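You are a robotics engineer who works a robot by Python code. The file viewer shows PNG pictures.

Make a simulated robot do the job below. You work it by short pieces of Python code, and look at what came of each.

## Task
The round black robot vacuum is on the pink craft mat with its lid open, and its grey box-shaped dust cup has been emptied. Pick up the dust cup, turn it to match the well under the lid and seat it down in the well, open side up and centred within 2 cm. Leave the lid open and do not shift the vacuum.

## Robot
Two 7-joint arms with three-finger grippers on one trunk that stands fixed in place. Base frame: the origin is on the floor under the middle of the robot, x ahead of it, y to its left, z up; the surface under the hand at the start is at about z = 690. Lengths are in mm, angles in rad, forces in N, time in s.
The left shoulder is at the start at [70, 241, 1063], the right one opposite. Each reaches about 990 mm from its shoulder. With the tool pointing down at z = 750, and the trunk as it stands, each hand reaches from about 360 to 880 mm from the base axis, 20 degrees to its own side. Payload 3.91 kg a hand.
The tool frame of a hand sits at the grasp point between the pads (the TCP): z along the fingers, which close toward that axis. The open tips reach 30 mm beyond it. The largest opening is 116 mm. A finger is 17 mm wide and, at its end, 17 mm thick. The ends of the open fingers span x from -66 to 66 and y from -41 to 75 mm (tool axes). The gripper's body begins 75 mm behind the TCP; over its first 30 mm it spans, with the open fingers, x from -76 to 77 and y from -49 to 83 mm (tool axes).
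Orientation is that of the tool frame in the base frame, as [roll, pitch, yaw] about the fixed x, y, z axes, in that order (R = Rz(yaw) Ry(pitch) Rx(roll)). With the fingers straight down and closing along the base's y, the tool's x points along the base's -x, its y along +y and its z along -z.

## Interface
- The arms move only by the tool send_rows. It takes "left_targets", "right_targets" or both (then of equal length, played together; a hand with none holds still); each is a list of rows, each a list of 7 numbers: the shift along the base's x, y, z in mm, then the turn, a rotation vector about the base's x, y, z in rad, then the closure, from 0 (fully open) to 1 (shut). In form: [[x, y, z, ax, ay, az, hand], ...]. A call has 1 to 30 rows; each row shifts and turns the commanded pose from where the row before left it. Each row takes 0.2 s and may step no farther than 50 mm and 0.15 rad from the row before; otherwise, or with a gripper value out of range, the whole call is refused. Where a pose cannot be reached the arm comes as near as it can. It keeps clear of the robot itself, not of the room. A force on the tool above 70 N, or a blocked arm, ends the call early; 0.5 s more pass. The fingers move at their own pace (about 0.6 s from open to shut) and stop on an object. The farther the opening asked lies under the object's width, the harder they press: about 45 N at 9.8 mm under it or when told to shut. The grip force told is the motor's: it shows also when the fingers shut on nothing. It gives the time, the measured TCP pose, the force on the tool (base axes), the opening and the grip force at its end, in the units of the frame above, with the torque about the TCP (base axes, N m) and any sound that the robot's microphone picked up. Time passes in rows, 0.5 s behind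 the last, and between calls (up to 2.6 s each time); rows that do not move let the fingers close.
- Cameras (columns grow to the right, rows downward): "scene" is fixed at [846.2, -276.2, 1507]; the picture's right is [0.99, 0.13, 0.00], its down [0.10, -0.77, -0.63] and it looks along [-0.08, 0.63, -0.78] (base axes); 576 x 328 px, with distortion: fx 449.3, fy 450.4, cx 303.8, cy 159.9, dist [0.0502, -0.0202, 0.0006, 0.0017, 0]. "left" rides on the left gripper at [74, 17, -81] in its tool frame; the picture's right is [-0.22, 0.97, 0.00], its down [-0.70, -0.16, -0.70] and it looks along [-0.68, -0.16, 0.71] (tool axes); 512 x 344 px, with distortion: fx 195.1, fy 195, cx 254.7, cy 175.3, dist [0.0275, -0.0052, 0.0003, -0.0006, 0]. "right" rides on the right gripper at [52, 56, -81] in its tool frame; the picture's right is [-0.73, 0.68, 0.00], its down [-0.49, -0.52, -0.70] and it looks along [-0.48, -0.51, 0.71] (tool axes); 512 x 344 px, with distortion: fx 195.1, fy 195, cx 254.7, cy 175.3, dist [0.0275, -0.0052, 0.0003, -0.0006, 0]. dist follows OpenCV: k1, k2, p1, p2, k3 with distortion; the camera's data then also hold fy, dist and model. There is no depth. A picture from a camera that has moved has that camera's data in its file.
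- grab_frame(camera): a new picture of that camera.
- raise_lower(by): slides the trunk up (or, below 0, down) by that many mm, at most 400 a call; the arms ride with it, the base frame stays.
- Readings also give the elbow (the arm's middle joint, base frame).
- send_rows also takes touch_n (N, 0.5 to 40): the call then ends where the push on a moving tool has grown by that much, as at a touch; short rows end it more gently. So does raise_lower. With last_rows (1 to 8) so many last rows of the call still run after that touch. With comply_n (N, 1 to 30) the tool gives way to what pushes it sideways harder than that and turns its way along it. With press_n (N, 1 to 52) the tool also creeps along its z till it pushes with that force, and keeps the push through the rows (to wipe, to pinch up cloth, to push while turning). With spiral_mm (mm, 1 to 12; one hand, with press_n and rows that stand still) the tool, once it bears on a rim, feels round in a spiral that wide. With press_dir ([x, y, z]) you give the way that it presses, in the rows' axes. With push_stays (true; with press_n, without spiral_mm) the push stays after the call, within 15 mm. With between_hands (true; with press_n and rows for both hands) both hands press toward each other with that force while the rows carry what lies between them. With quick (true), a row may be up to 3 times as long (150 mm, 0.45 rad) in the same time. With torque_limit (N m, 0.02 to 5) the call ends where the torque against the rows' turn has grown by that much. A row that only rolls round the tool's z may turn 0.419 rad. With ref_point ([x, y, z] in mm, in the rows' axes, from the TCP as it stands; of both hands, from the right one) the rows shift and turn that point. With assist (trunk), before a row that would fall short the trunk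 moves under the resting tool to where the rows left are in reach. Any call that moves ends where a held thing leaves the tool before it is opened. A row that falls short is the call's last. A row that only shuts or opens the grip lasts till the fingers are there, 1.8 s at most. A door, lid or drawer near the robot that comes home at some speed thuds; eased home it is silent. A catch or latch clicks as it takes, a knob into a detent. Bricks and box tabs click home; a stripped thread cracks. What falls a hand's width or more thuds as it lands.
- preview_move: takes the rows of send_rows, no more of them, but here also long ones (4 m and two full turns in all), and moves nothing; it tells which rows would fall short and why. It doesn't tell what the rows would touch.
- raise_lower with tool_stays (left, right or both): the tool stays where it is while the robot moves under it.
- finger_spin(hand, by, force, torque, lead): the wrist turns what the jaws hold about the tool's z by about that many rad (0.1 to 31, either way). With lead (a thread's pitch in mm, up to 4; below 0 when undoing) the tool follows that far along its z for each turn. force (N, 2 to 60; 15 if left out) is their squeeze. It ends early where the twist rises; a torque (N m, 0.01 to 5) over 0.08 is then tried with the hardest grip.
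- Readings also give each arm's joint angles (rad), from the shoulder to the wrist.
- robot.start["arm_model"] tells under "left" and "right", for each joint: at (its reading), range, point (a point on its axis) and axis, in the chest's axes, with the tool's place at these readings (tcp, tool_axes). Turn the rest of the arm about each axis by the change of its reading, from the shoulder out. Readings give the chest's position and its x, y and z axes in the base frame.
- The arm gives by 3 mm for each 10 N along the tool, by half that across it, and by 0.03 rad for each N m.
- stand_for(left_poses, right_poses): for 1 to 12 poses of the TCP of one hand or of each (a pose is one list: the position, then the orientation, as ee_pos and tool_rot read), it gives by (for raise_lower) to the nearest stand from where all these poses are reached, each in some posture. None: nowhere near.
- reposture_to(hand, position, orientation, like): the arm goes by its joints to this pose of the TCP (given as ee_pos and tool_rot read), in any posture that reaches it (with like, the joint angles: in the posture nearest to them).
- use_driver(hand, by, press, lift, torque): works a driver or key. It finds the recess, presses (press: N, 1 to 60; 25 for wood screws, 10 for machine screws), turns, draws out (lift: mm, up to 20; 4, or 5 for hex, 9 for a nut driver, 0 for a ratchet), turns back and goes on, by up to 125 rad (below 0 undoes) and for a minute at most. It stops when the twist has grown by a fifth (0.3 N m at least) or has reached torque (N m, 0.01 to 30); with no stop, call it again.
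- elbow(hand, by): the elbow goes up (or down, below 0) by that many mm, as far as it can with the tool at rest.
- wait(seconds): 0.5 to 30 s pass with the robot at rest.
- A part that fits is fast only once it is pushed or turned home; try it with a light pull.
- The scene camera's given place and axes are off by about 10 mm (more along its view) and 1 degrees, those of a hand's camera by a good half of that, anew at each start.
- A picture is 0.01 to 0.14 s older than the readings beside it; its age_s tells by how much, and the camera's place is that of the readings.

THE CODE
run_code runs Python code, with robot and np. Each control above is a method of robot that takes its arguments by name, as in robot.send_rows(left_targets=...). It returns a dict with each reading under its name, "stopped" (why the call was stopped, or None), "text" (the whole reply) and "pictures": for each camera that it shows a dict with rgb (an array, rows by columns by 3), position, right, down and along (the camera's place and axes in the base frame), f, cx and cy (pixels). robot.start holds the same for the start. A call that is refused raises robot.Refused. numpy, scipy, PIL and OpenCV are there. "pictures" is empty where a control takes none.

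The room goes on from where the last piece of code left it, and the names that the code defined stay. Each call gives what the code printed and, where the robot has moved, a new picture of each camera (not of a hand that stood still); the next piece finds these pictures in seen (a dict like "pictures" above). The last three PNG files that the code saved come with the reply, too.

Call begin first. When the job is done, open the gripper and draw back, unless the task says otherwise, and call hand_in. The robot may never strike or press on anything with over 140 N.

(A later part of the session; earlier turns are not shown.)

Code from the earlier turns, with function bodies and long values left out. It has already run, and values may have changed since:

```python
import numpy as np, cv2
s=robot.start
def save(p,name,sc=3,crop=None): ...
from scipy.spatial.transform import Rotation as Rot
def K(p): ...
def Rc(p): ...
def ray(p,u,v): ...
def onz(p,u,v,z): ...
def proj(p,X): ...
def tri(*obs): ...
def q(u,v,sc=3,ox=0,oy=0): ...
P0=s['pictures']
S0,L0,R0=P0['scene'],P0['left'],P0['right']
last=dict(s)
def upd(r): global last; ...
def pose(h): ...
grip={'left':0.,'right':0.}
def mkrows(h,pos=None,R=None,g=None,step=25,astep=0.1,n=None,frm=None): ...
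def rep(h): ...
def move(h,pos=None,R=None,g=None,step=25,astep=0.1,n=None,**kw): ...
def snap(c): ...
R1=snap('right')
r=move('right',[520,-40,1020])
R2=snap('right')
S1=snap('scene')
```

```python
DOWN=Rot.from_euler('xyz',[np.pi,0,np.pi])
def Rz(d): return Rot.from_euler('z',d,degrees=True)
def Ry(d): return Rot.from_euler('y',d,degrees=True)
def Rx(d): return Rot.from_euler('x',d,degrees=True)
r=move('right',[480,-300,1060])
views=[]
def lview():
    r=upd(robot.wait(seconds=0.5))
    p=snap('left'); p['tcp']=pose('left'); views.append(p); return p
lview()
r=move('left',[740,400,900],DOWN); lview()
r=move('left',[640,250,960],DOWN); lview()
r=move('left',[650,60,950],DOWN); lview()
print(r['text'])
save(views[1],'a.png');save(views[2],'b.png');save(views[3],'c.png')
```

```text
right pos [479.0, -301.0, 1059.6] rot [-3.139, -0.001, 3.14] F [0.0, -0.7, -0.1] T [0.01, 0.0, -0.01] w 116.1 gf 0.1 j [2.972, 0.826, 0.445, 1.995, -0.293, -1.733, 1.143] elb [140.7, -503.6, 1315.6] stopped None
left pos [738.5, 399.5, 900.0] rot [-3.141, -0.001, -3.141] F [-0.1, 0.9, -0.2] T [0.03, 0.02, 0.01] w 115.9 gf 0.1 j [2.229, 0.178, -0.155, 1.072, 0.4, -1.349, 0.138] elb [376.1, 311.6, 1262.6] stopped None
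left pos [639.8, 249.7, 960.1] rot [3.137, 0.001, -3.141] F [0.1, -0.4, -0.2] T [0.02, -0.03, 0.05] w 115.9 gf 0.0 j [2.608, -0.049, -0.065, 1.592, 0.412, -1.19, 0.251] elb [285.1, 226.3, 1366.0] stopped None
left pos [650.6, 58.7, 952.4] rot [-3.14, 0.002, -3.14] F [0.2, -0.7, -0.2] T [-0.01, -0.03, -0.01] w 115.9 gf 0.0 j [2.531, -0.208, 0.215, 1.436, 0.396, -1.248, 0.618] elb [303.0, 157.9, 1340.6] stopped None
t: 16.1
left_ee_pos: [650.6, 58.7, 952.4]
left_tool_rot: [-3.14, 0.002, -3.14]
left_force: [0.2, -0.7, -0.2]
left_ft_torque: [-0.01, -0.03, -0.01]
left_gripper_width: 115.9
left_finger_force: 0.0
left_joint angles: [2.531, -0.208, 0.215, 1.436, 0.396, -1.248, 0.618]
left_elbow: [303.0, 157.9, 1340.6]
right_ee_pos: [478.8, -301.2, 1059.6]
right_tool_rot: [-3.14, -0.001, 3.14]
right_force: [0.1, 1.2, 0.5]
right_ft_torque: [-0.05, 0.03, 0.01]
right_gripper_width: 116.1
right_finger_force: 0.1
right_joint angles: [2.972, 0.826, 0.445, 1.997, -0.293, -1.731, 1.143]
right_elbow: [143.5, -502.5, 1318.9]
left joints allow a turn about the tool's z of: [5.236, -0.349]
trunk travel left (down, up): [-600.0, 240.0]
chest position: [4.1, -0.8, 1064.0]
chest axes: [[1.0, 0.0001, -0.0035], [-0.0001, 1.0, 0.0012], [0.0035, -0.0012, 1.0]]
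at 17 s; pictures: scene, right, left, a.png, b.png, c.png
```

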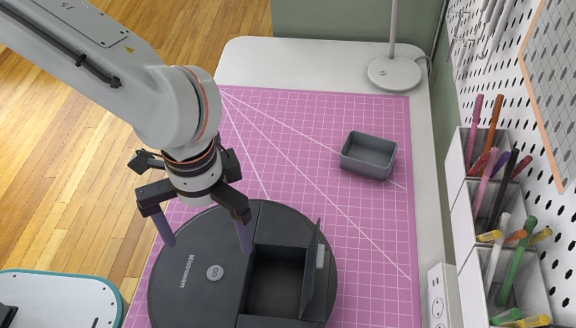

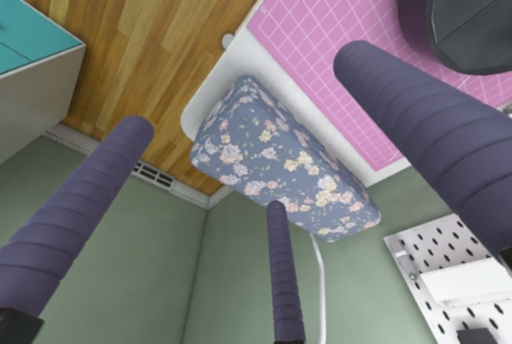

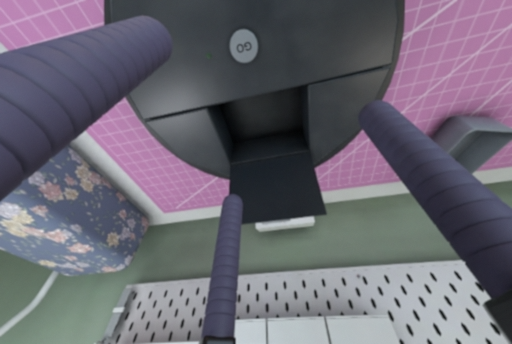

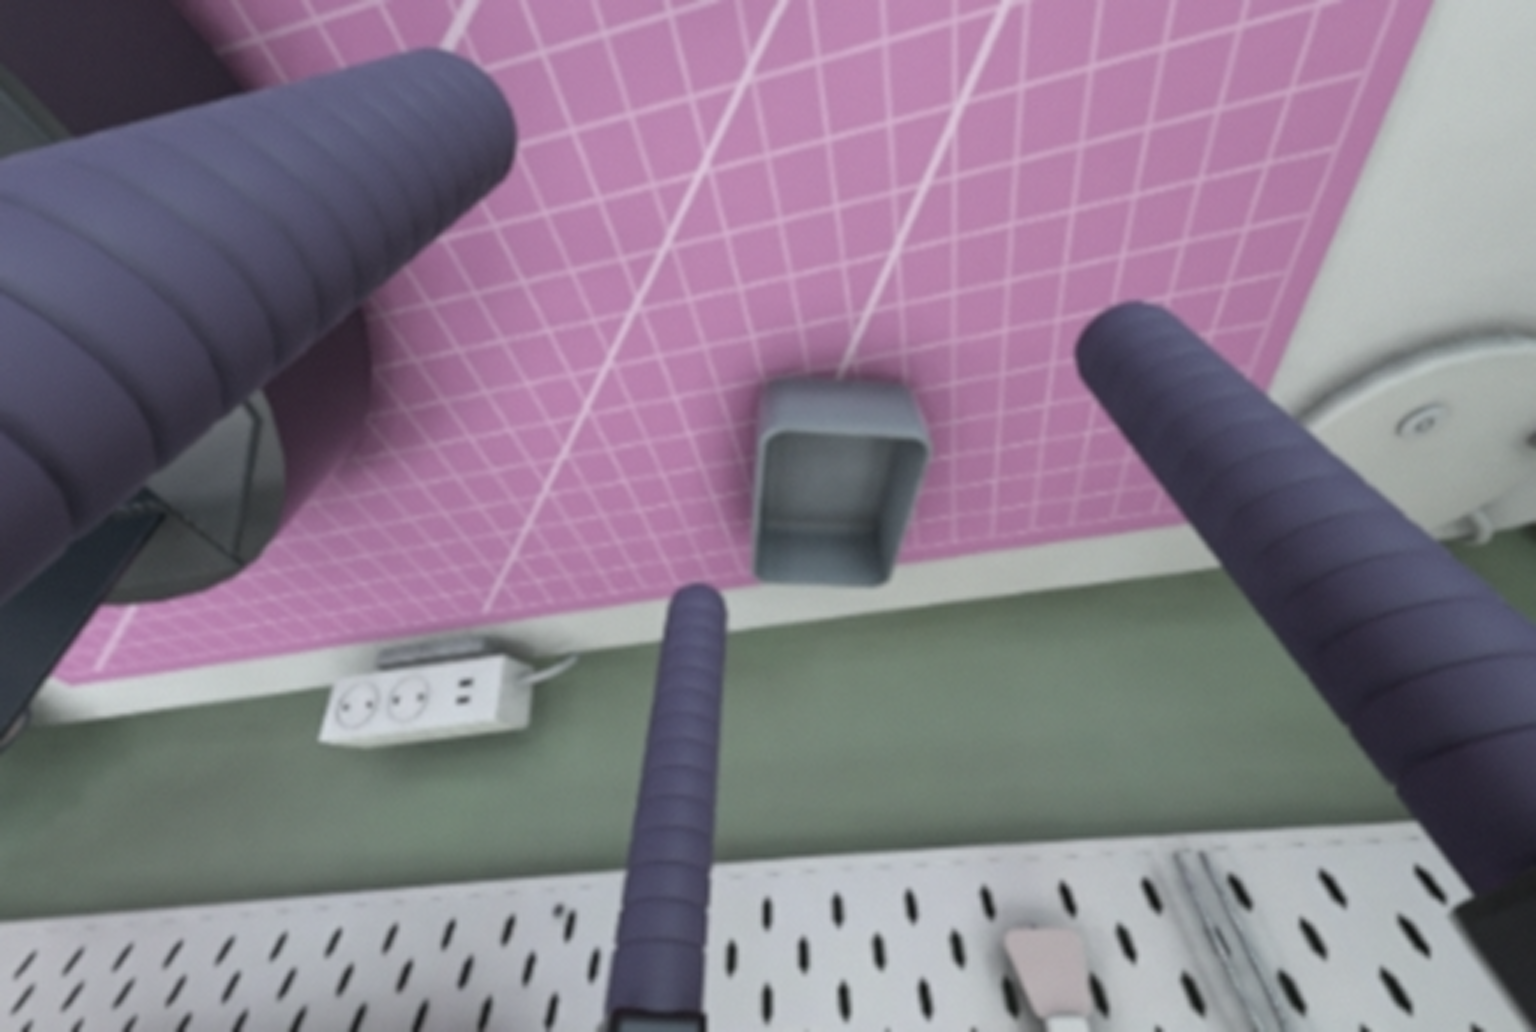

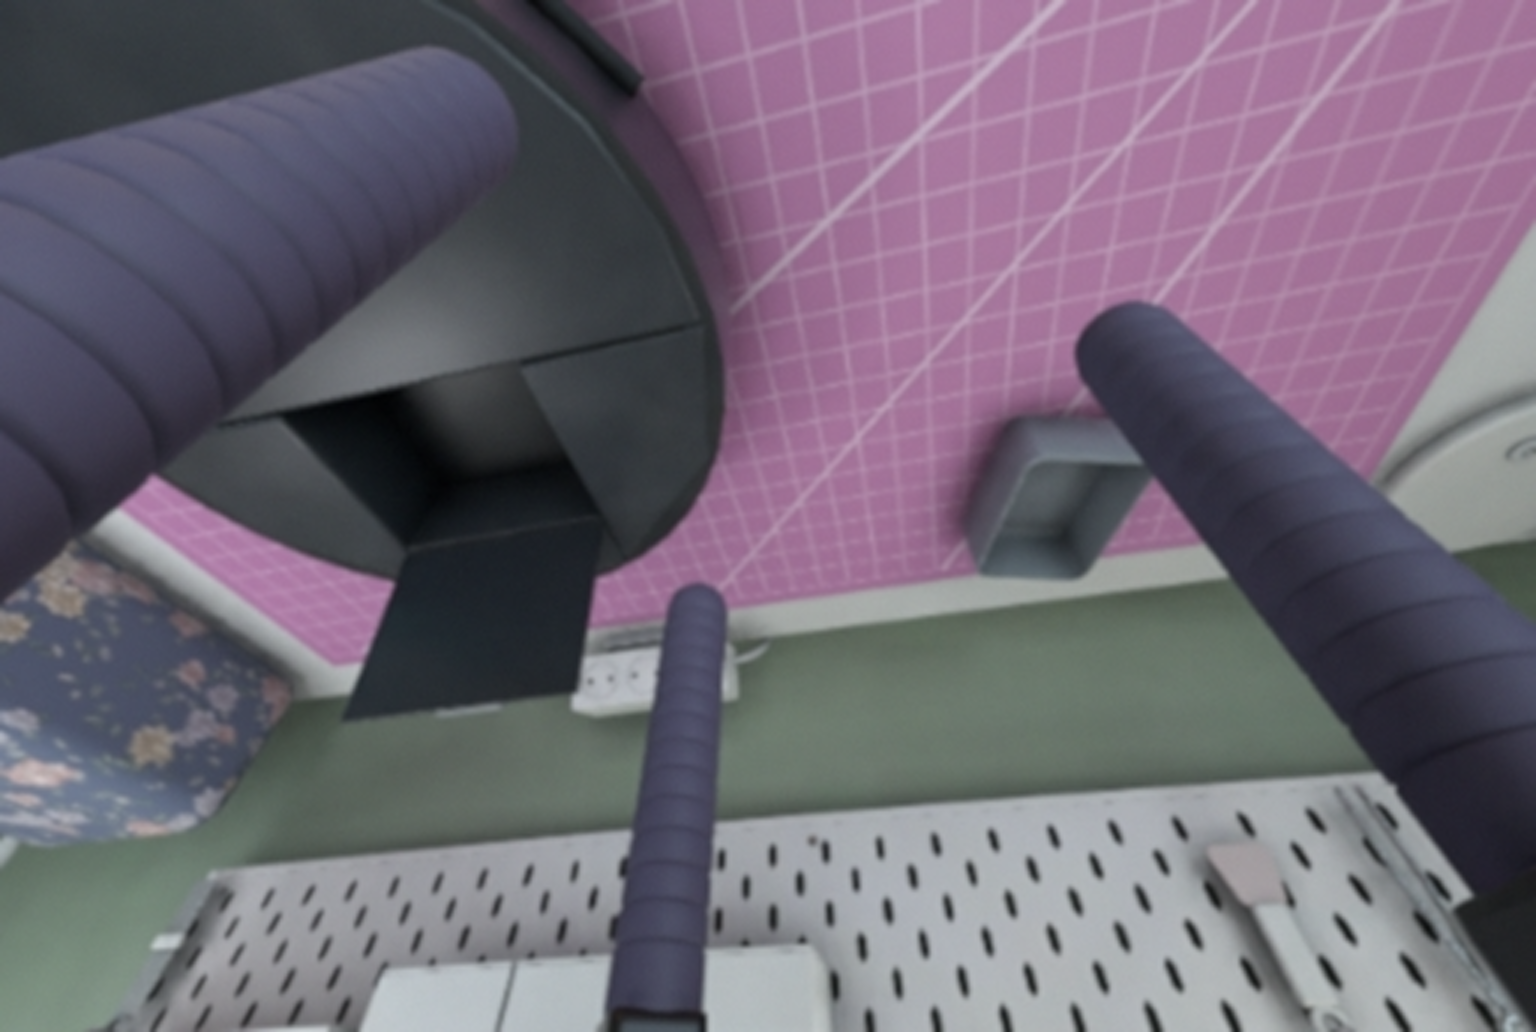

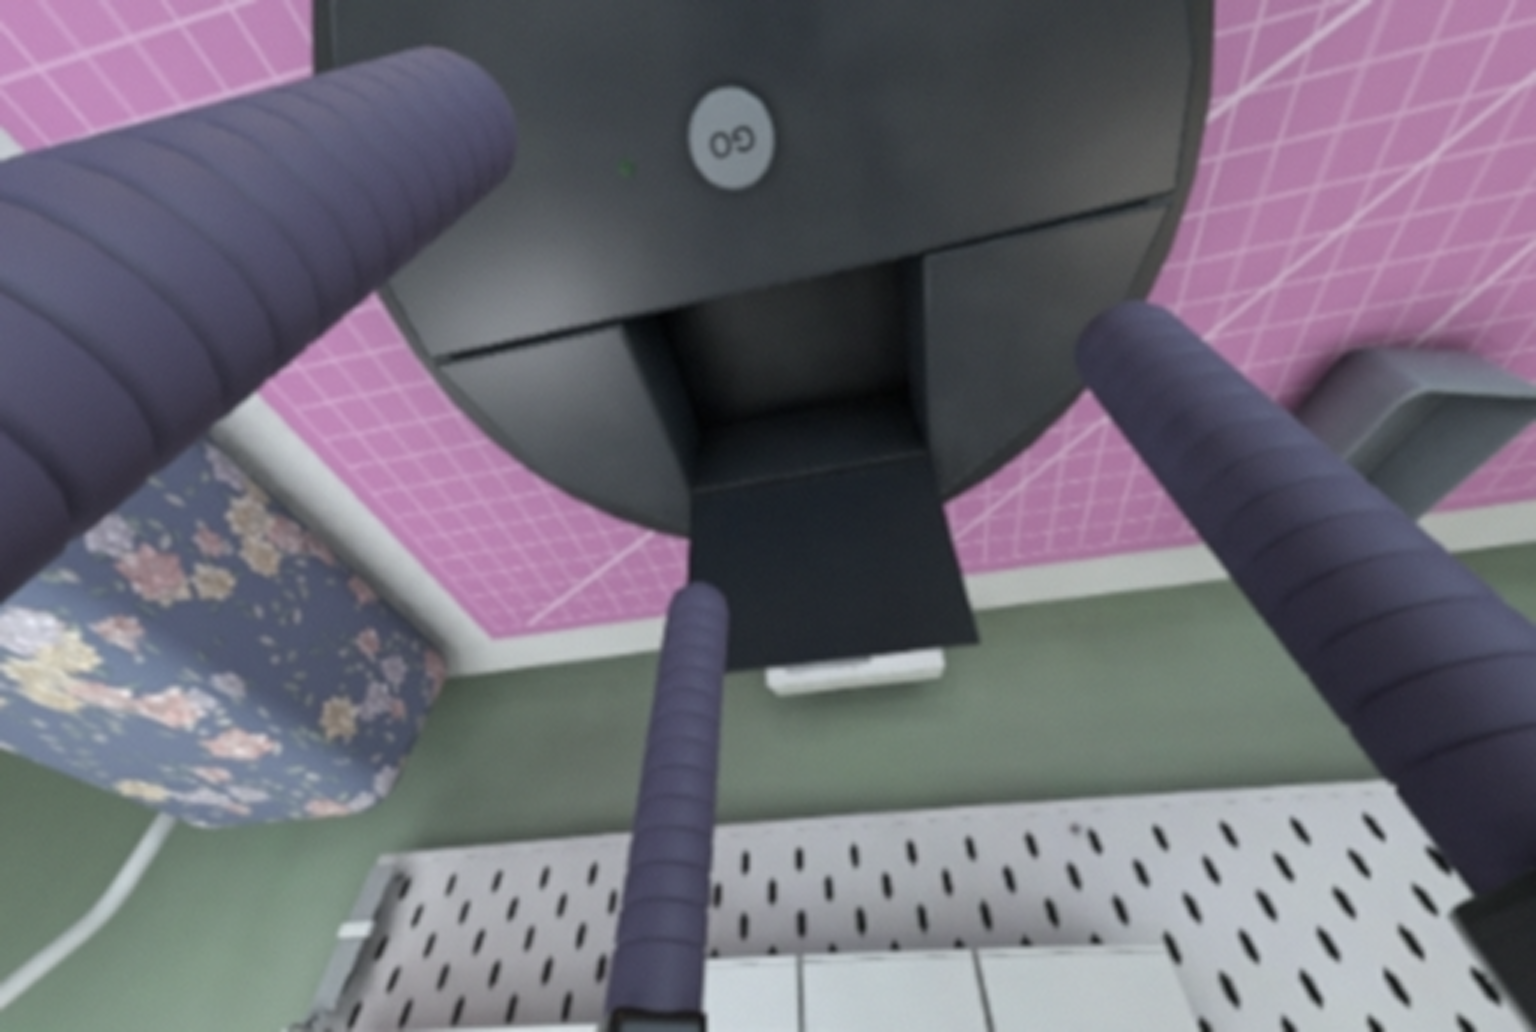

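```python
r=move('left',[700,150,1000],DOWN); lview()
tg=[([690,200,990],Rz(-60)*DOWN),([660,330,900],Rz(-110)*DOWN),([660,400,900],Rz(-30)*DOWN)]
fr=pose('left')
rows=[]
for p,R in tg:
    rows+=mkrows('left',p,R,n=4,frm=fr); fr=(np.array(p,float),R)
print(robot.preview_move(left_targets=rows)['text'])
print(robot.preview_move(left_targets=mkrows('left',[660,330,950],Rz(90)*DOWN,n=9))['text'])
```

```text
left pos [699.7, 151.1, 999.6] rot [-3.138, 0.0, -3.14] F [0.1, -0.5, -0.3] T [0.0, 0.03, 0.03] w 115.9 gf 0.0 j [2.477, -0.072, 0.131, 1.262, 0.387, -1.429, 0.565] elb [326.5, 211.6, 1335.5] stopped None
every row is in reach
every row is in reach
at 19 s; pictures: scene, left
```

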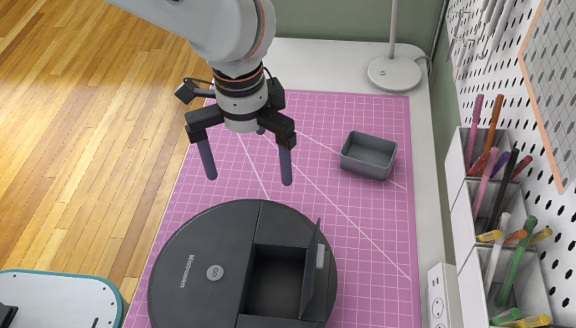

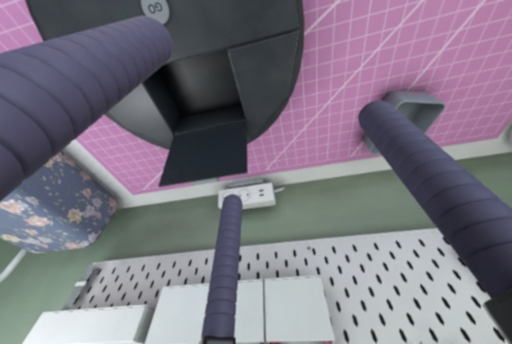

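```python
sviews=[]
def sview():
    p=snap('scene'); p['tcp']=pose('left'); p['w']=last['left_gripper_width']; sviews.append(p); return p
sview()
r=move('left',[700,170,960],Rz(-60)*DOWN); lview(); sview()
r=move('left',[680,330,900],Rz(-110)*DOWN); lview(); sview()
r=move('left',[680,380,880],Rz(-20)*DOWN); lview(); sview()
r=move('left',[700,330,880],Rz(60)*DOWN); lview(); sview()
r=move('left',g=0.45,n=4); lview(); sview()
r=move('left',g=0.95,n=4); lview(); sview()
print(r['text'])
im=np.hstack([sviews[i]['rgb'][0:220,160:340] for i in (-3,-2,-1)])
save(im,'a.png',3)
save(np.vstack([np.hstack([views[i]['rgb'] for i in (5,6)]),np.hstack([views[i]['rgb'] for i in (7,8)]),np.hstack([views[i]['rgb'] for i in (9,10)])]),'b.png',1.5)
```

```text
left pos [699.0, 169.6, 959.7] rot [-3.138, -0.005, 2.093] F [-0.3, -0.9, -1.0] T [0.01, 0.02, 0.01] w 115.9 gf 0.0 j [2.407, 0.113, 0.326, 1.316, 0.058, -1.37, -0.351] elb [341.0, 272.9, 1317.5] stopped None
left pos [680.6, 332.2, 899.1] rot [-3.138, 0.008, 1.221] F [-0.1, 0.1, 0.6] T [0.01, 0.02, 0.0] w 115.9 gf 0.0 j [2.351, 0.529, 0.396, 1.422, -0.34, -1.337, -1.264] elb [320.4, 417.4, 1267.9] stopped None
left pos [679.4, 377.5, 879.7] rot [-3.138, -0.004, 2.79] F [-0.1, -0.3, 0.2] T [-0.01, 0.02, -0.01] w 115.9 gf 0.0 j [2.384, 0.307, 0.009, 1.396, 0.042, -1.157, -0.089] elb [337.5, 354.0, 1298.9] stopped None
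left pos [702.9, 330.8, 881.1] rot [3.132, 0.005, -2.09] F [-0.1, -0.1, -0.7] T [0.0, 0.02, -0.02] w 115.9 gf 0.0 j [2.318, 0.003, -0.215, 1.337, 0.496, -1.173, 1.127] elb [362.9, 249.1, 1294.0] stopped None
left pos [702.9, 330.6, 881.5] rot [3.129, 0.003, -2.092] F [-0.1, -1.1, 0.0] T [-0.01, 0.01, -0.06] w 63.8 gf 0.1 j [2.318, 0.003, -0.215, 1.335, 0.494, -1.178, 1.129] elb [362.9, 249.1, 1294.0] stopped None
left pos [702.7, 330.8, 881.6] rot [3.136, 0.003, -2.093] F [-0.1, 0.1, -0.2] T [0.0, -0.01, 0.02] w 8.8 gf 13.6 j [2.321, 0.007, -0.213, 1.339, 0.496, -1.173, 1.124] elb [362.4, 249.2, 1294.0] stopped None
t: 35.7
left_ee_pos: [702.7, 330.8, 881.6]
left_tool_rot: [3.136, 0.003, -2.093]
left_force: [-0.1, 0.1, -0.2]
left_mean force: [-0.07, 0.05, -0.05]
left_ft_torque: [0.0, -0.01, 0.02]
left_gripper_width: 8.8
left_finger_force: 13.6
left_joint angles: [2.321, 0.007, -0.213, 1.339, 0.496, -1.173, 1.124]
left_elbow: [362.4, 249.2, 1294.0]
right_ee_pos: [479.7, -300.8, 1059.3]
right_tool_rot: [-3.14, -0.001, 3.14]
right_force: [0.9, -0.3, -0.3]
right_mean force: [-0.02, -0.05, 0.11]
right_ft_torque: [0.02, -0.01, 0.0]
right_gripper_width: 116.1
right_finger_force: 0.1
right_joint angles: [2.974, 0.827, 0.443, 1.997, -0.293, -1.731, 1.143]
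right_elbow: [142.3, -503.7, 1313.4]
left joints allow a turn about the tool's z of: [5.061, -2.094]
trunk travel left (down, up): [-600.0, 240.0]
chest position: [4.3, -1.5, 1063.9]
chest axes: [[1.0, 0.0, -0.0039], [0.0, 1.0, 0.0006], [0.0039, -0.0006, 1.0]]
at 36 s; pictures: scene, left, a.png, b.png
```

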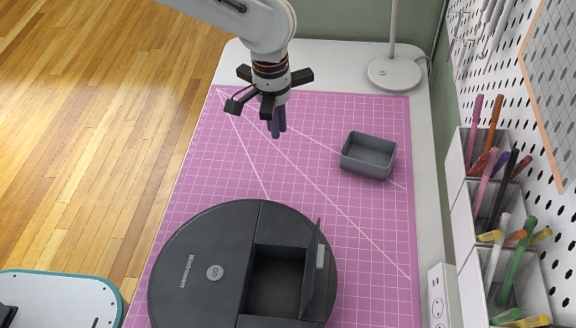

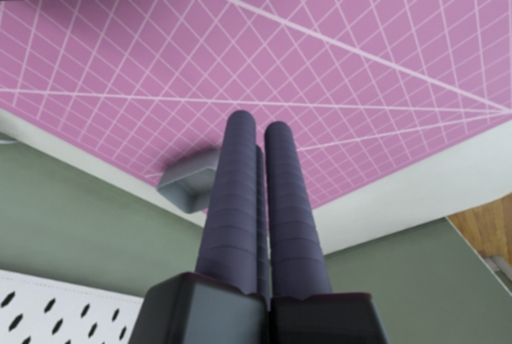

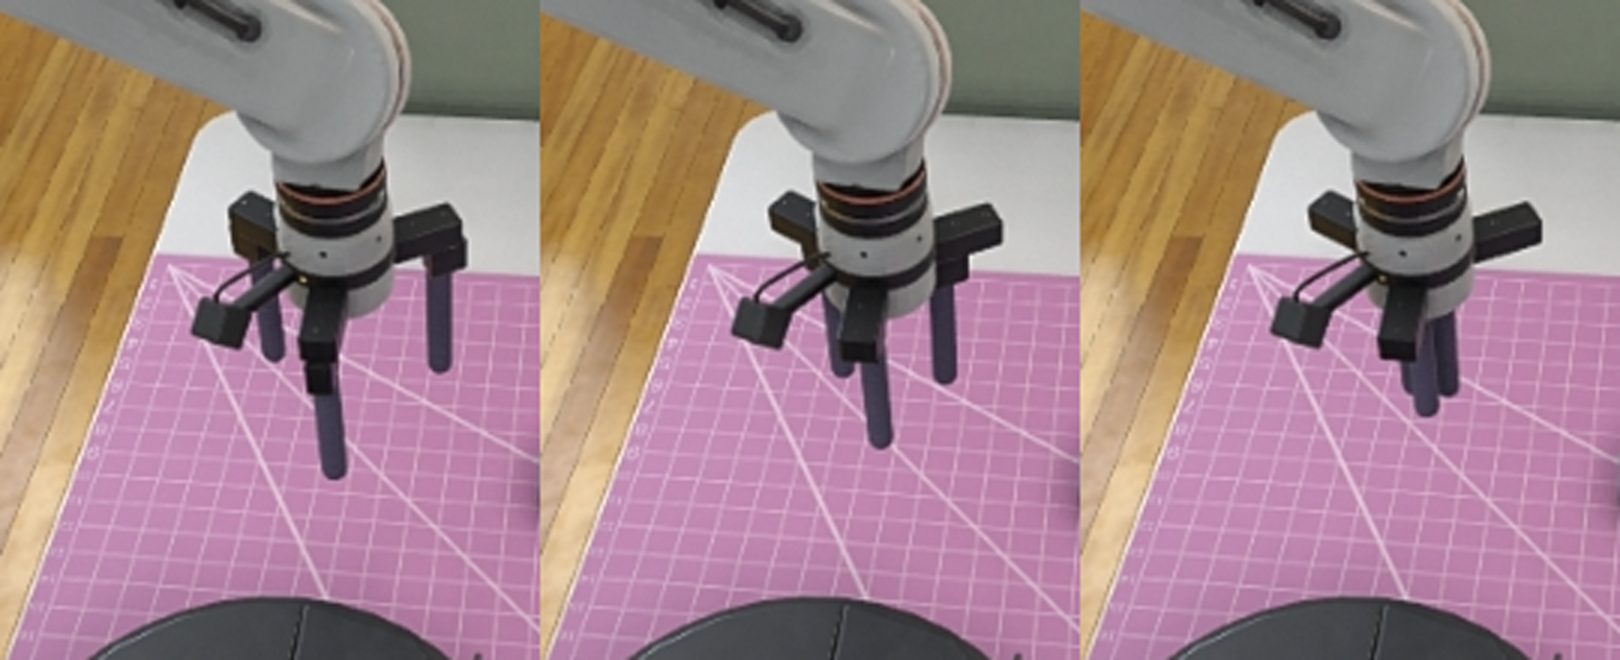

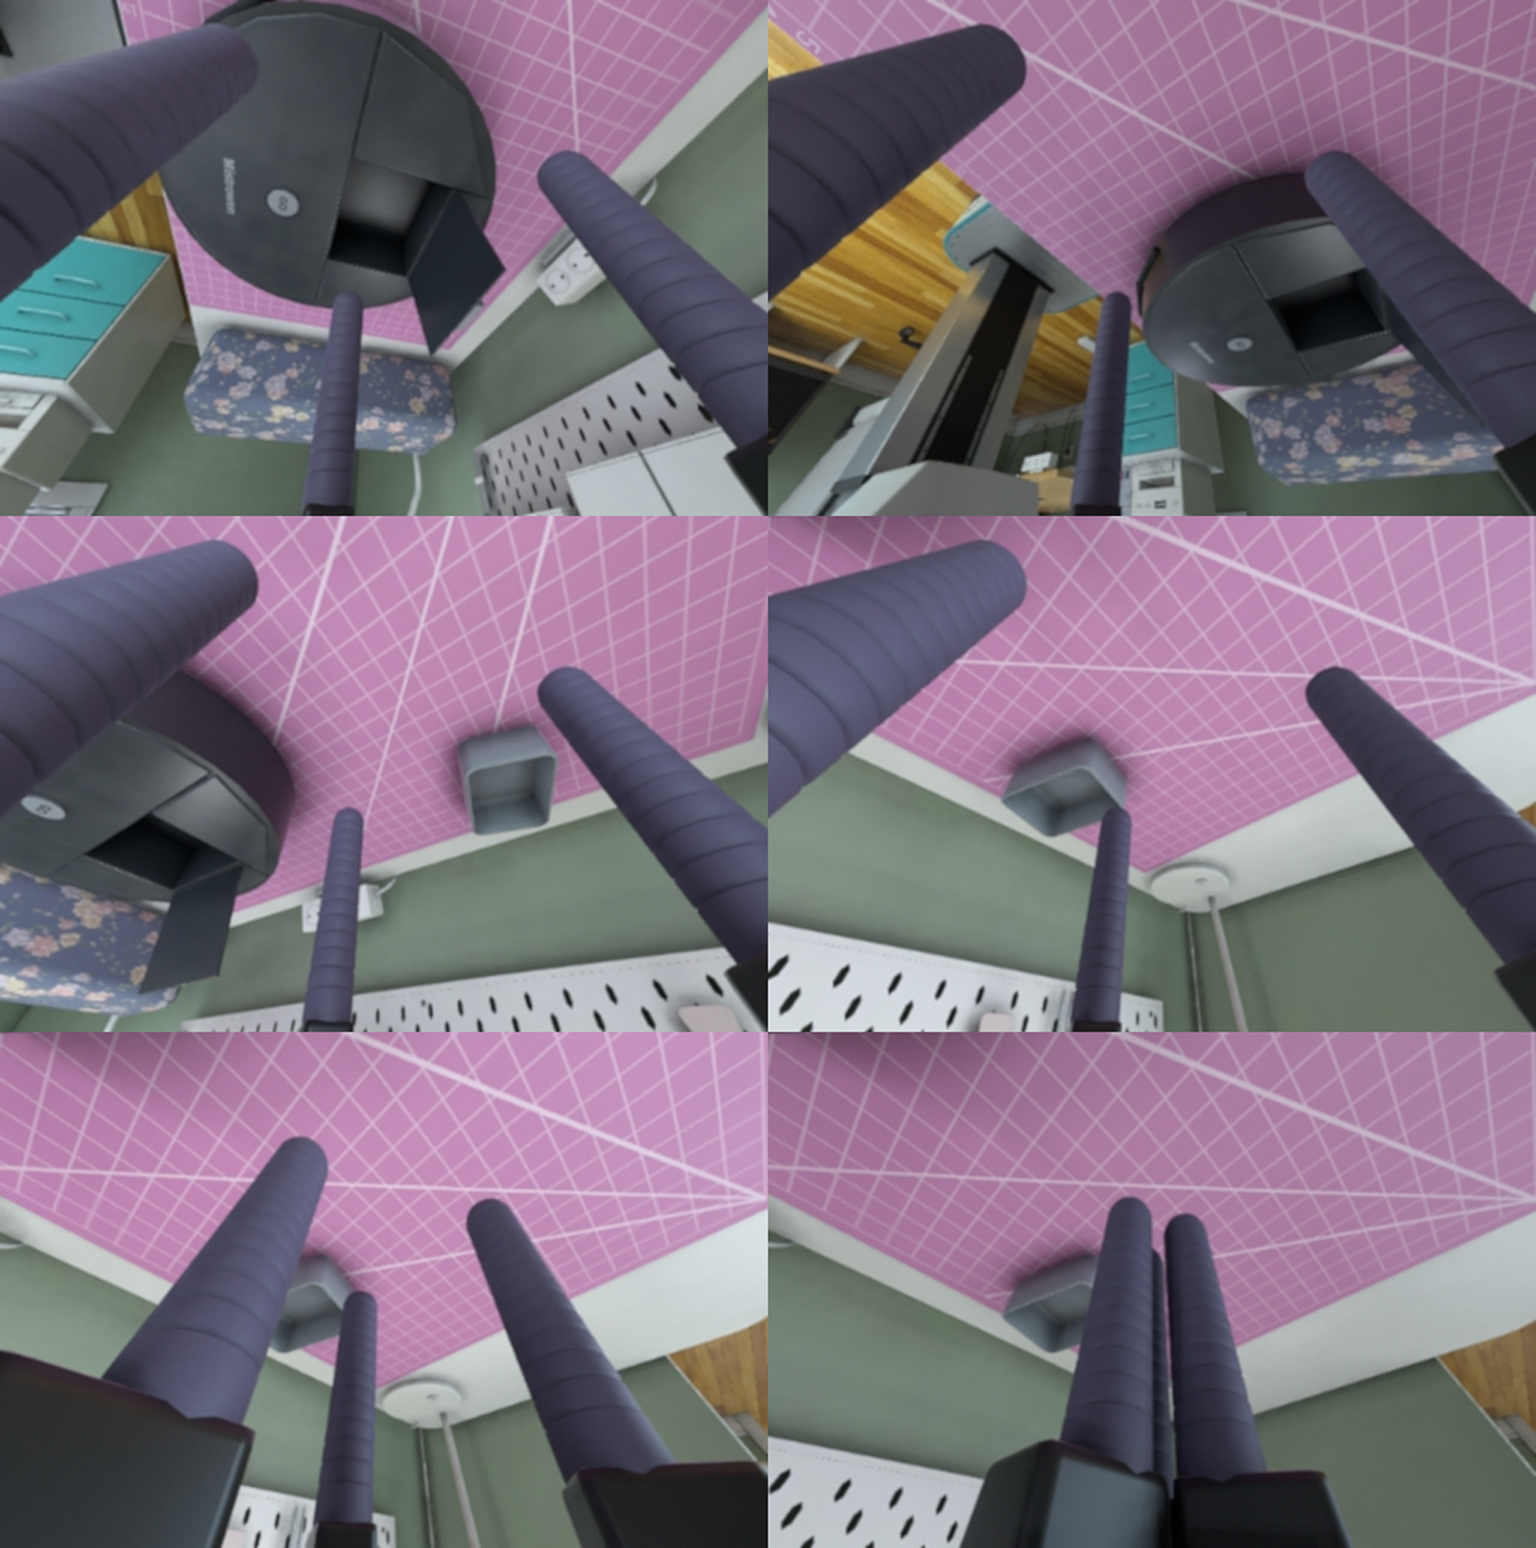

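```python
def rect(p,z,x0=430,x1=1030,y0=-100,y1=700,res=1.0):
    xs=np.arange(x0,x1,res); ys=np.arange(y1,y0,-res)
    X,Y=np.meshgrid(xs,ys); P=np.stack([X.ravel(),Y.ravel(),np.full(X.size,z)],1)
    uv=proj2(p,P).astype(np.float32)
    return cv2.remap(p['rgb'],uv[:,0].reshape(X.shape),uv[:,1].reshape(X.shape),cv2.INTER_CUBIC)
def proj2(p,X):
    c=(np.atleast_2d(X)-p['position'])@Rc(p)
    z=np.where(c[:,2]>1,c[:,2],np.nan); x=c[:,0]/z;y=c[:,1]/z
    k1,k2,p1,p2,k3=p['dist'];r2=x*x+y*y
    f=1+k1*r2+k2*r2*r2
    u=x*f+2*p1*x*y+p2*(r2+2*x*x); v=y*f+p1*(r2+2*y*y)+2*p2*x*y
    o=np.stack([u*p['f']+p['cx'],v*p['fy']+p['cy']],1); o[~(r2<3.2)]=-1000
    return o
ims=[rect(p,692) for p in (S1,views[0],views[9])]
save(np.hstack(ims),'a.png',1)
print(onz(S1,*q(650,266),692),onz(S1,*q(1232,838),692))
print(onz(views[0],*q(608,594),692),onz(views[1],*q(486,611),692))
print(onz(views[8],*q(1532-768,683-516,1.5),692))
```

```text
[495.73810507 596.67922639 692.        ] [1000.2590422   117.74667464  692.        ]
[983.73991772 116.39723383 692.        ] [982.80430767 114.20011757 692.        ]
[472.74558464 625.54251876 692.        ]
at 36 s; pictures: a.png
```

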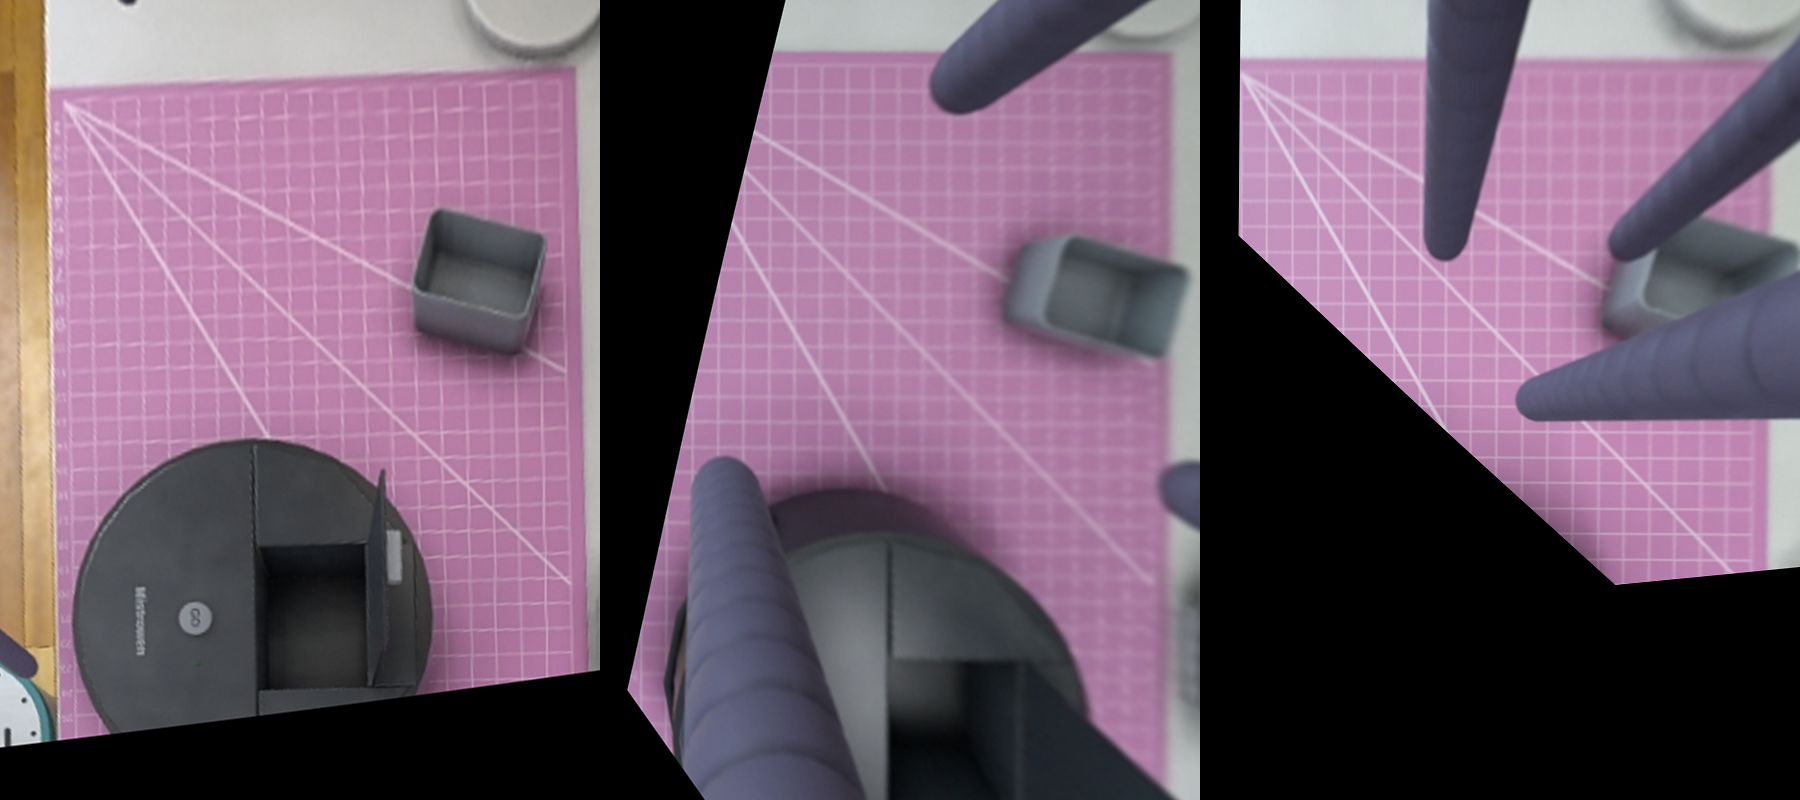

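```python
from scipy.optimize import least_squares
from scipy.ndimage import map_coordinates, gaussian_filter
G=25.4
def adj(p,d):
    o=dict(p); R=Rc(p); U,_,Vt=np.linalg.svd(R); R=U@Vt
    o['position']=np.array(p['position'])+R@d[:3]
    R2=R@Rot.from_rotvec(d[3:6]).as_matrix()
    o['right'],o['down'],o['along']=R2.T; return o
def matpts(m,P):
    c,s_=np.cos(m[3]),np.sin(m[3]); P=P*m[4]
    return np.stack([m[0]+c*P[:,0]-s_*P[:,1],m[1]+s_*P[:,0]+c*P[:,1],np.full(len(P),m[2])],1)
MP=[];MD=[]
for i in range(0,21):
    for j in range(0,36):
        MP.append((i*G,-(j+.5)*G));MD.append((0,1))
for j in range(0,37):
    for i in range(0,20):
        MP.append(((i+.5)*G,-j*G));MD.append((1,0))
MP=np.array(MP);MD=np.array(MD,float)
ok=np.ones(len(MP),bool)
for a in (30,45,60):
    a=np.radians(a); ok&=np.abs(MP[:,0]*np.sin(a)+MP[:,1]*np.cos(a))>10
MP=MP[ok];MD=MD[ok]
def detect(p,m,rng=2.5):
    im=p['rgb'].astype(float); g=gaussian_filter(im[...,1]+0.5*im[...,2]+0.5*im[...,0],0.6)
    pink=((im[...,0]-im[...,1]>18)&(im[...,0]>120)).astype(np.uint8); pink=cv2.erode(pink,np.ones((5,5),np.uint8))
    a=proj2(p,matpts(m,MP)); b=proj2(p,matpts(m,MP+MD)); c=proj2(p,matpts(m,MP+MD[:,::-1]))
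    H,W=g.shape; out=[]
    ts=np.arange(-rng-2,rng+2.01,0.25)
    for k in range(len(MP)):
        if not(6<a[k,0]<W-7 and 6<a[k,1]<H-7): continue
        if not pink[int(a[k,1]+.5),int(a[k,0]+.5)]: continue
        t=b[k]-a[k]; L=np.linalg.norm(t); t/=L; n=np.array([-t[1],t[0]])
        sp=abs((c[k]-a[k])@n)*G
        if sp<7 or L*G<7: continue
        pr=np.mean([map_coordinates(g,[a[k,1]+ts*n[1]+e*L*t[1],a[k,0]+ts*n[0]+e*L*t[0]],order=1) for e in (-5,-2.5,0,2.5,5)],0)
        rr=pr[8:-8]-0.5*(pr[:-16]+pr[16:]); i=np.argmax(rr)
        if i==0 or i==len(rr)-1 or rr[i]<5: continue
        off=ts[8+i]+0.25*0.5*(rr[i-1]-rr[i+1])/(rr[i-1]-2*rr[i]+rr[i+1])
        out.append([k,*(a[k]+off*n),*n])
    return np.array(out)
def resid(p,m,D):
    a=proj2(p,matpts(m,MP[D[:,0].astype(int)])); return ((a-D[:,1:3])*D[:,3:5]).sum(1)
m=np.array([473,626,692,0,1.])
allv=[L0]+views[:10]
dl=np.zeros(6); dv=np.zeros((len(allv),6))
for it in range(5):
    Ds=[detect(adj(p,dl+dv[i]),m,3.5 if it<2 else 2) for i,p in enumerate(allv)]
    def f(x):
        mm=np.r_[x[:4],1.]; d=x[4:10]; e=x[10:].reshape(-1,6)
        return np.concatenate([resid(adj(p,d+e[i]),mm,Ds[i])/0.6 for i,p in enumerate(allv)]+[d[:3]/5,d[3:]/0.012,(e[:,:3]/0.6).ravel(),(e[:,3:]/0.002).ravel()])
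    sol=least_squares(f,np.r_[m[:4],dl,dv.ravel()],loss='soft_l1',x_scale='jac')
    m=np.r_[sol.x[:4],1.];dl=sol.x[4:10];dv=sol.x[10:].reshape(-1,6)
    print(m.round(4),dl.round(4),[len(D) for D in Ds],[round(float(np.median(np.abs(resid(adj(p,dl+dv[i]),m,Ds[i])))),2) for i,p in enumerate(allv)])
print(dv.round(4))
pts=np.array([(0,0),(508,-508),(508,-293.3),(508,0)],float); uv=np.array([q(650,266),q(1232,838),q(1218,568),q(1210,298)])
ds=least_squares(lambda d:np.r_[(proj2(adj(S1,d),matpts(m,pts))-uv).ravel(),d[:3]/12,d[3:]/0.02],np.zeros(6),x_scale='jac').x
for it in range(4):
    D=detect(adj(S1,ds),m,2.5)
    ds=least_squares(lambda d:np.r_[resid(adj(S1,d),m,D)/0.4,d[:3]/12,d[3:]/0.02],ds,loss='soft_l1',x_scale='jac').x
    print(ds.round(4),len(D),np.median(np.abs(resid(adj(S1,ds),m,D))))
SC=adj(S1,ds); CV=[adj(p,dl+dv[i]) for i,p in enumerate(allv)]
save(np.hstack([rect(p,m[2]) for p in (SC,CV[1],CV[10])]),'a.png',1)
```

```text
[ 4.763694e+02  6.291719e+02  6.925454e+02 -4.000000e-04  1.000000e+00] [-6.3540e-01  4.7885e+00  5.7477e+00  5.6000e-03 -4.0000e-04 -4.3000e-03] [262, 234, 274, 174, 148, 232, 58, 58, 190, 320, 299] [0.1, 0.1, 0.1, 0.1, 0.09, 0.11, 0.11, 0.2, 0.11, 0.12, 0.15]
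[ 4.766007e+02  6.293741e+02  6.922860e+02 -1.000000e-04  1.000000e+00] [-6.5060e-01  5.1042e+00  6.2231e+00  6.2000e-03  2.0000e-04 -5.0000e-03] [327, 336, 344, 261, 191, 300, 109, 128, 291, 321, 300] [0.09, 0.09, 0.1, 0.1, 0.09, 0.1, 0.13, 0.11, 0.1, 0.11, 0.16]
[ 4.767356e+02  6.295013e+02  6.924322e+02 -1.000000e-04  1.000000e+00] [-5.0990e-01  5.3151e+00  6.1963e+00  6.3000e-03  1.0000e-04 -4.9000e-03] [328, 340, 345, 265, 189, 305, 109, 128, 292, 323, 302] [0.1, 0.09, 0.1, 0.11, 0.09, 0.1, 0.13, 0.12, 0.1, 0.11, 0.15]
[ 4.767300e+02  6.294964e+02  6.924393e+02 -1.000000e-04  1.000000e+00] [-5.0890e-01  5.3063e+00  6.1895e+00  6.3000e-03  0.0000e+00 -4.9000e-03] [329, 340, 345, 265, 189, 305, 110, 128, 292, 323, 302] [0.1, 0.09, 0.1, 0.11, 0.09, 0.11, 0.12, 0.11, 0.1, 0.11, 0.15]
[ 4.774826e+02  6.294622e+02  6.927816e+02 -4.000000e-04  1.000000e+00] [-5.1720e-01  6.0252e+00  6.3848e+00  6.2000e-03 -1.0000e-04 -4.7000e-03] [329, 340, 345, 265, 189, 305, 110, 127, 292, 323, 302] [0.1, 0.09, 0.1, 0.11, 0.09, 0.11, 0.11, 0.12, 0.1, 0.11, 0.16]
[[ 3.236e-01  6.237e-01  2.487e-01 -9.000e-04 -6.000e-04  3.000e-04]
 [-2.500e-01  5.885e-01 -3.019e-01  0.000e+00 -1.700e-03 -2.300e-03]
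 [ 1.735e-01 -7.134e-01  6.620e-02  1.700e-03 -1.000e-04 -1.000e-04]
 [-2.627e-01 -2.660e-01 -3.393e-01  1.500e-03 -5.000e-04  2.300e-03]
 [-6.606e-01  1.560e-01  8.910e-02  5.000e-04  4.000e-04 -1.100e-03]
 [-5.579e-01 -1.282e-01 -3.020e-02  5.000e-04  9.000e-04 -5.000e-04]
 [-2.410e-02  2.744e-01  2.027e-01 -3.000e-03  1.500e-03 -1.000e-04]
 [ 2.417e-01 -1.166e-01 -5.809e-01  7.000e-04 -3.000e-04  1.000e-04]
 [ 1.428e-01 -4.733e-01 -2.740e-02 -0.000e+00 -2.000e-03 -6.000e-04]
 [ 2.582e-01 -8.700e-03  3.710e-01 -9.000e-04  1.200e-03  8.000e-04]
 [ 3.298e-01  1.277e-01  2.184e-01 -7.000e-04  7.000e-04  1.000e-03]]
[-1.11264e+01 -1.63960e+00 -1.38531e+01  9.10000e-03 -3.00000e-04
  2.72000e-02] 394 0.13124768671891113
[-1.15637e+01 -7.31500e-01 -1.43035e+01  9.90000e-03  1.00000e-04
  2.73000e-02] 411 0.1502340933398433
[-1.14673e+01 -7.84100e-01 -1.43114e+01  9.80000e-03  0.00000e+00
  2.73000e-02] 411 0.15291897445673622
[-1.14772e+01 -7.90100e-01 -1.43106e+01  9.80000e-03  0.00000e+00
  2.73000e-02] 411 0.15344357081152057
at 36 s; pictures: a.png
```

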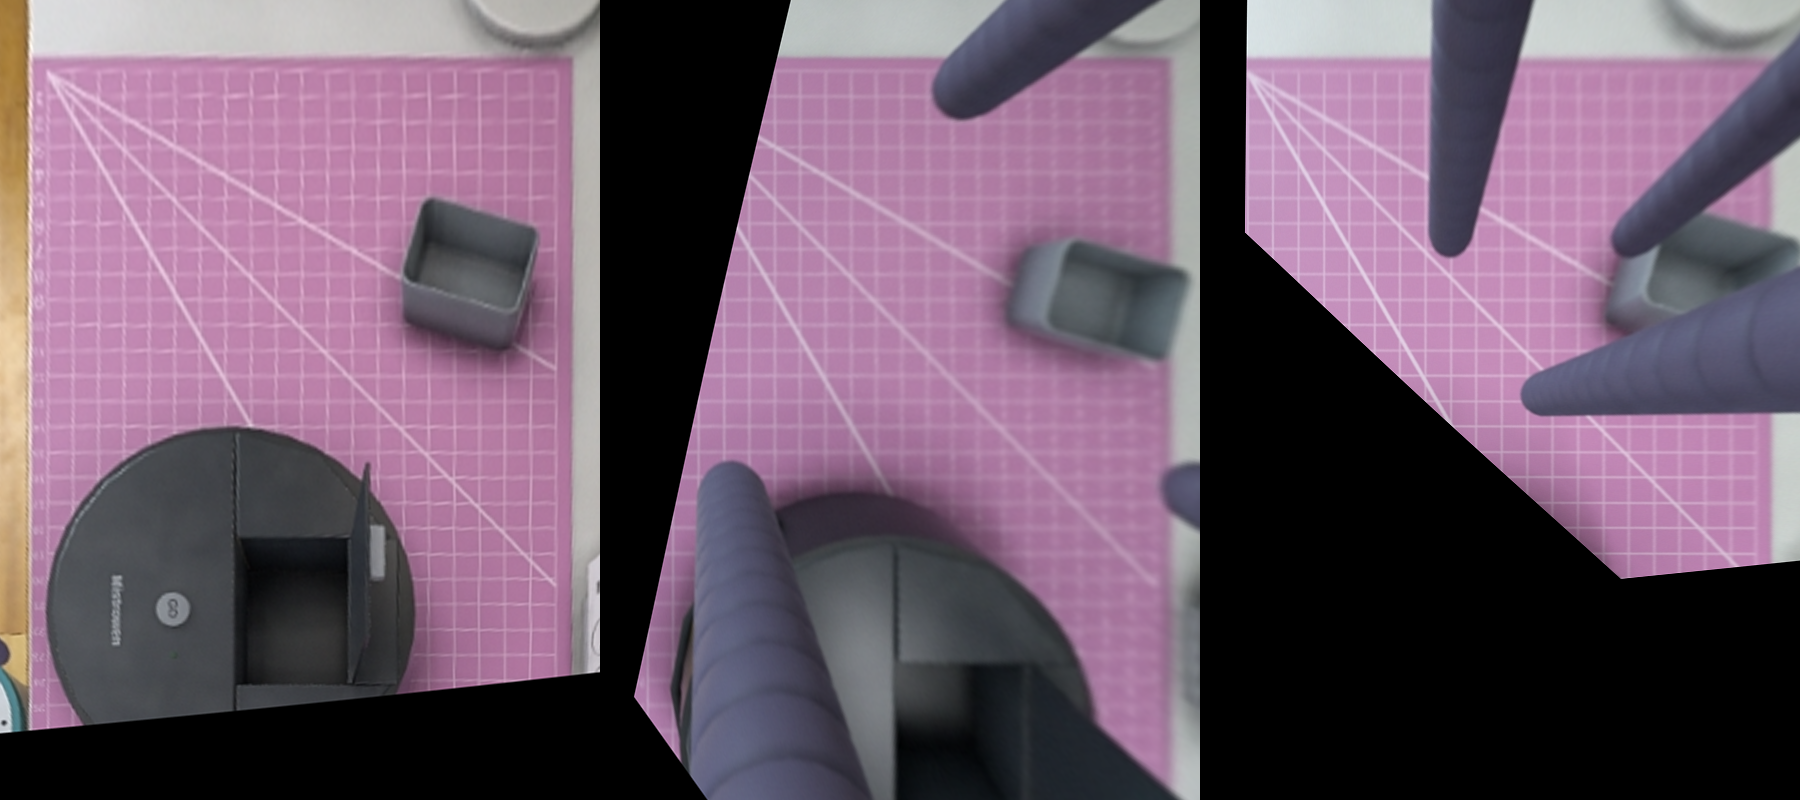

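```python
# CV[0]=L0, CV[i+1]=views[i]
V2,V3,V5=CV[3],CV[4],CV[6]
print('well near-left',tri((SC,*q(762,732)),(V2,*q(523,366)),(V3,*q(924,256))))
print('well far-left',tri((SC,*q(920,745)),(V2,*q(600,517)),(V3,*q(930,450))))
print('well near-right',tri((SC,*q(716,942)),(V2,*q(284,416)),(V3,*q(622,325))))
print('well far-right',tri((SC,*q(898,953)),(V2,*q(407,550)),(V3,*q(694,491))))
print('lid L',tri((SC,*q(960,654)),(V2,*q(578,690)),(V3,*q(980,642))))
print('lid R',tri((V2,*q(342,721)),(V5,*q(432,352,1.5))))
print('floor far right',tri((V2,*q(440,485)),(V3,*q(700,430))))
print('GO',tri((SC,*q(644,818)),(V3,*q(731,137)),(V5,*q(283,203,1.5))))
def gam(im,g=0.55): return (255*(im/255.)**g).astype(np.uint8)
def grid(im,x0,y1,res,st=20):
    im=im.copy()
    for x in range(int(np.ceil(x0/st)*st),int(x0+im.shape[1]*res),st):
        u=int((x-x0)/res); cv2.line(im,(u,0),(u,8),(255,255,0),1); cv2.putText(im,str(x),(u-12,20),0,0.35,(255,255,0),1)
    for y in range(int(y1//st*st),int(y1-im.shape[0]*res),-st):
        v=int((y1-y)/res); cv2.line(im,(0,v),(8,v),(255,255,0),1); cv2.putText(im,str(y),(10,v+4),0,0.35,(255,255,0),1)
    return im
ims=[grid(gam(rect(p,776,660,820,-40,140,1/3)),660,140,1/3) for p in (SC,V2,V3,CV[5],V5,CV[7])]
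save(np.vstack([np.hstack(ims[:3]),np.hstack(ims[3:])]),'a.png',1)
ims=[grid(rect(p,738,820,980,320,490,1/3),820,490,1/3) for p in (SC,CV[1],CV[2],CV[3],CV[8],CV[9])]
save(np.vstack([np.hstack(ims[:3]),np.hstack(ims[3:])]),'b.png',1)
```

```text
well near-left (array([686.5, 115.8, 778.6]), [1.3, 1.1, 0.7])
well far-left (array([784.6, 114.3, 783.6]), [1.4, 1.1, 1.3])
well near-right (array([685.7, -16.7, 781.1]), [1.4, 1.1, 0.5])
well far-right (array([785.2, -14.3, 784.1]), [0.3, 0.5, 0.7])
lid L (array([807.8, 115.1, 887.1]), [0.9, 0.2, 0.8])
lid R (array([806.6, -14.5, 887. ]), [1.5, 1.5])
floor far right (array([782. , -15.1, 726.3]), [0.9, 0.9])
GO (array([628.1,  49.2, 784.7]), [0.2, 0.5, 0.4])
at 36 s; pictures: a.png, b.png
```

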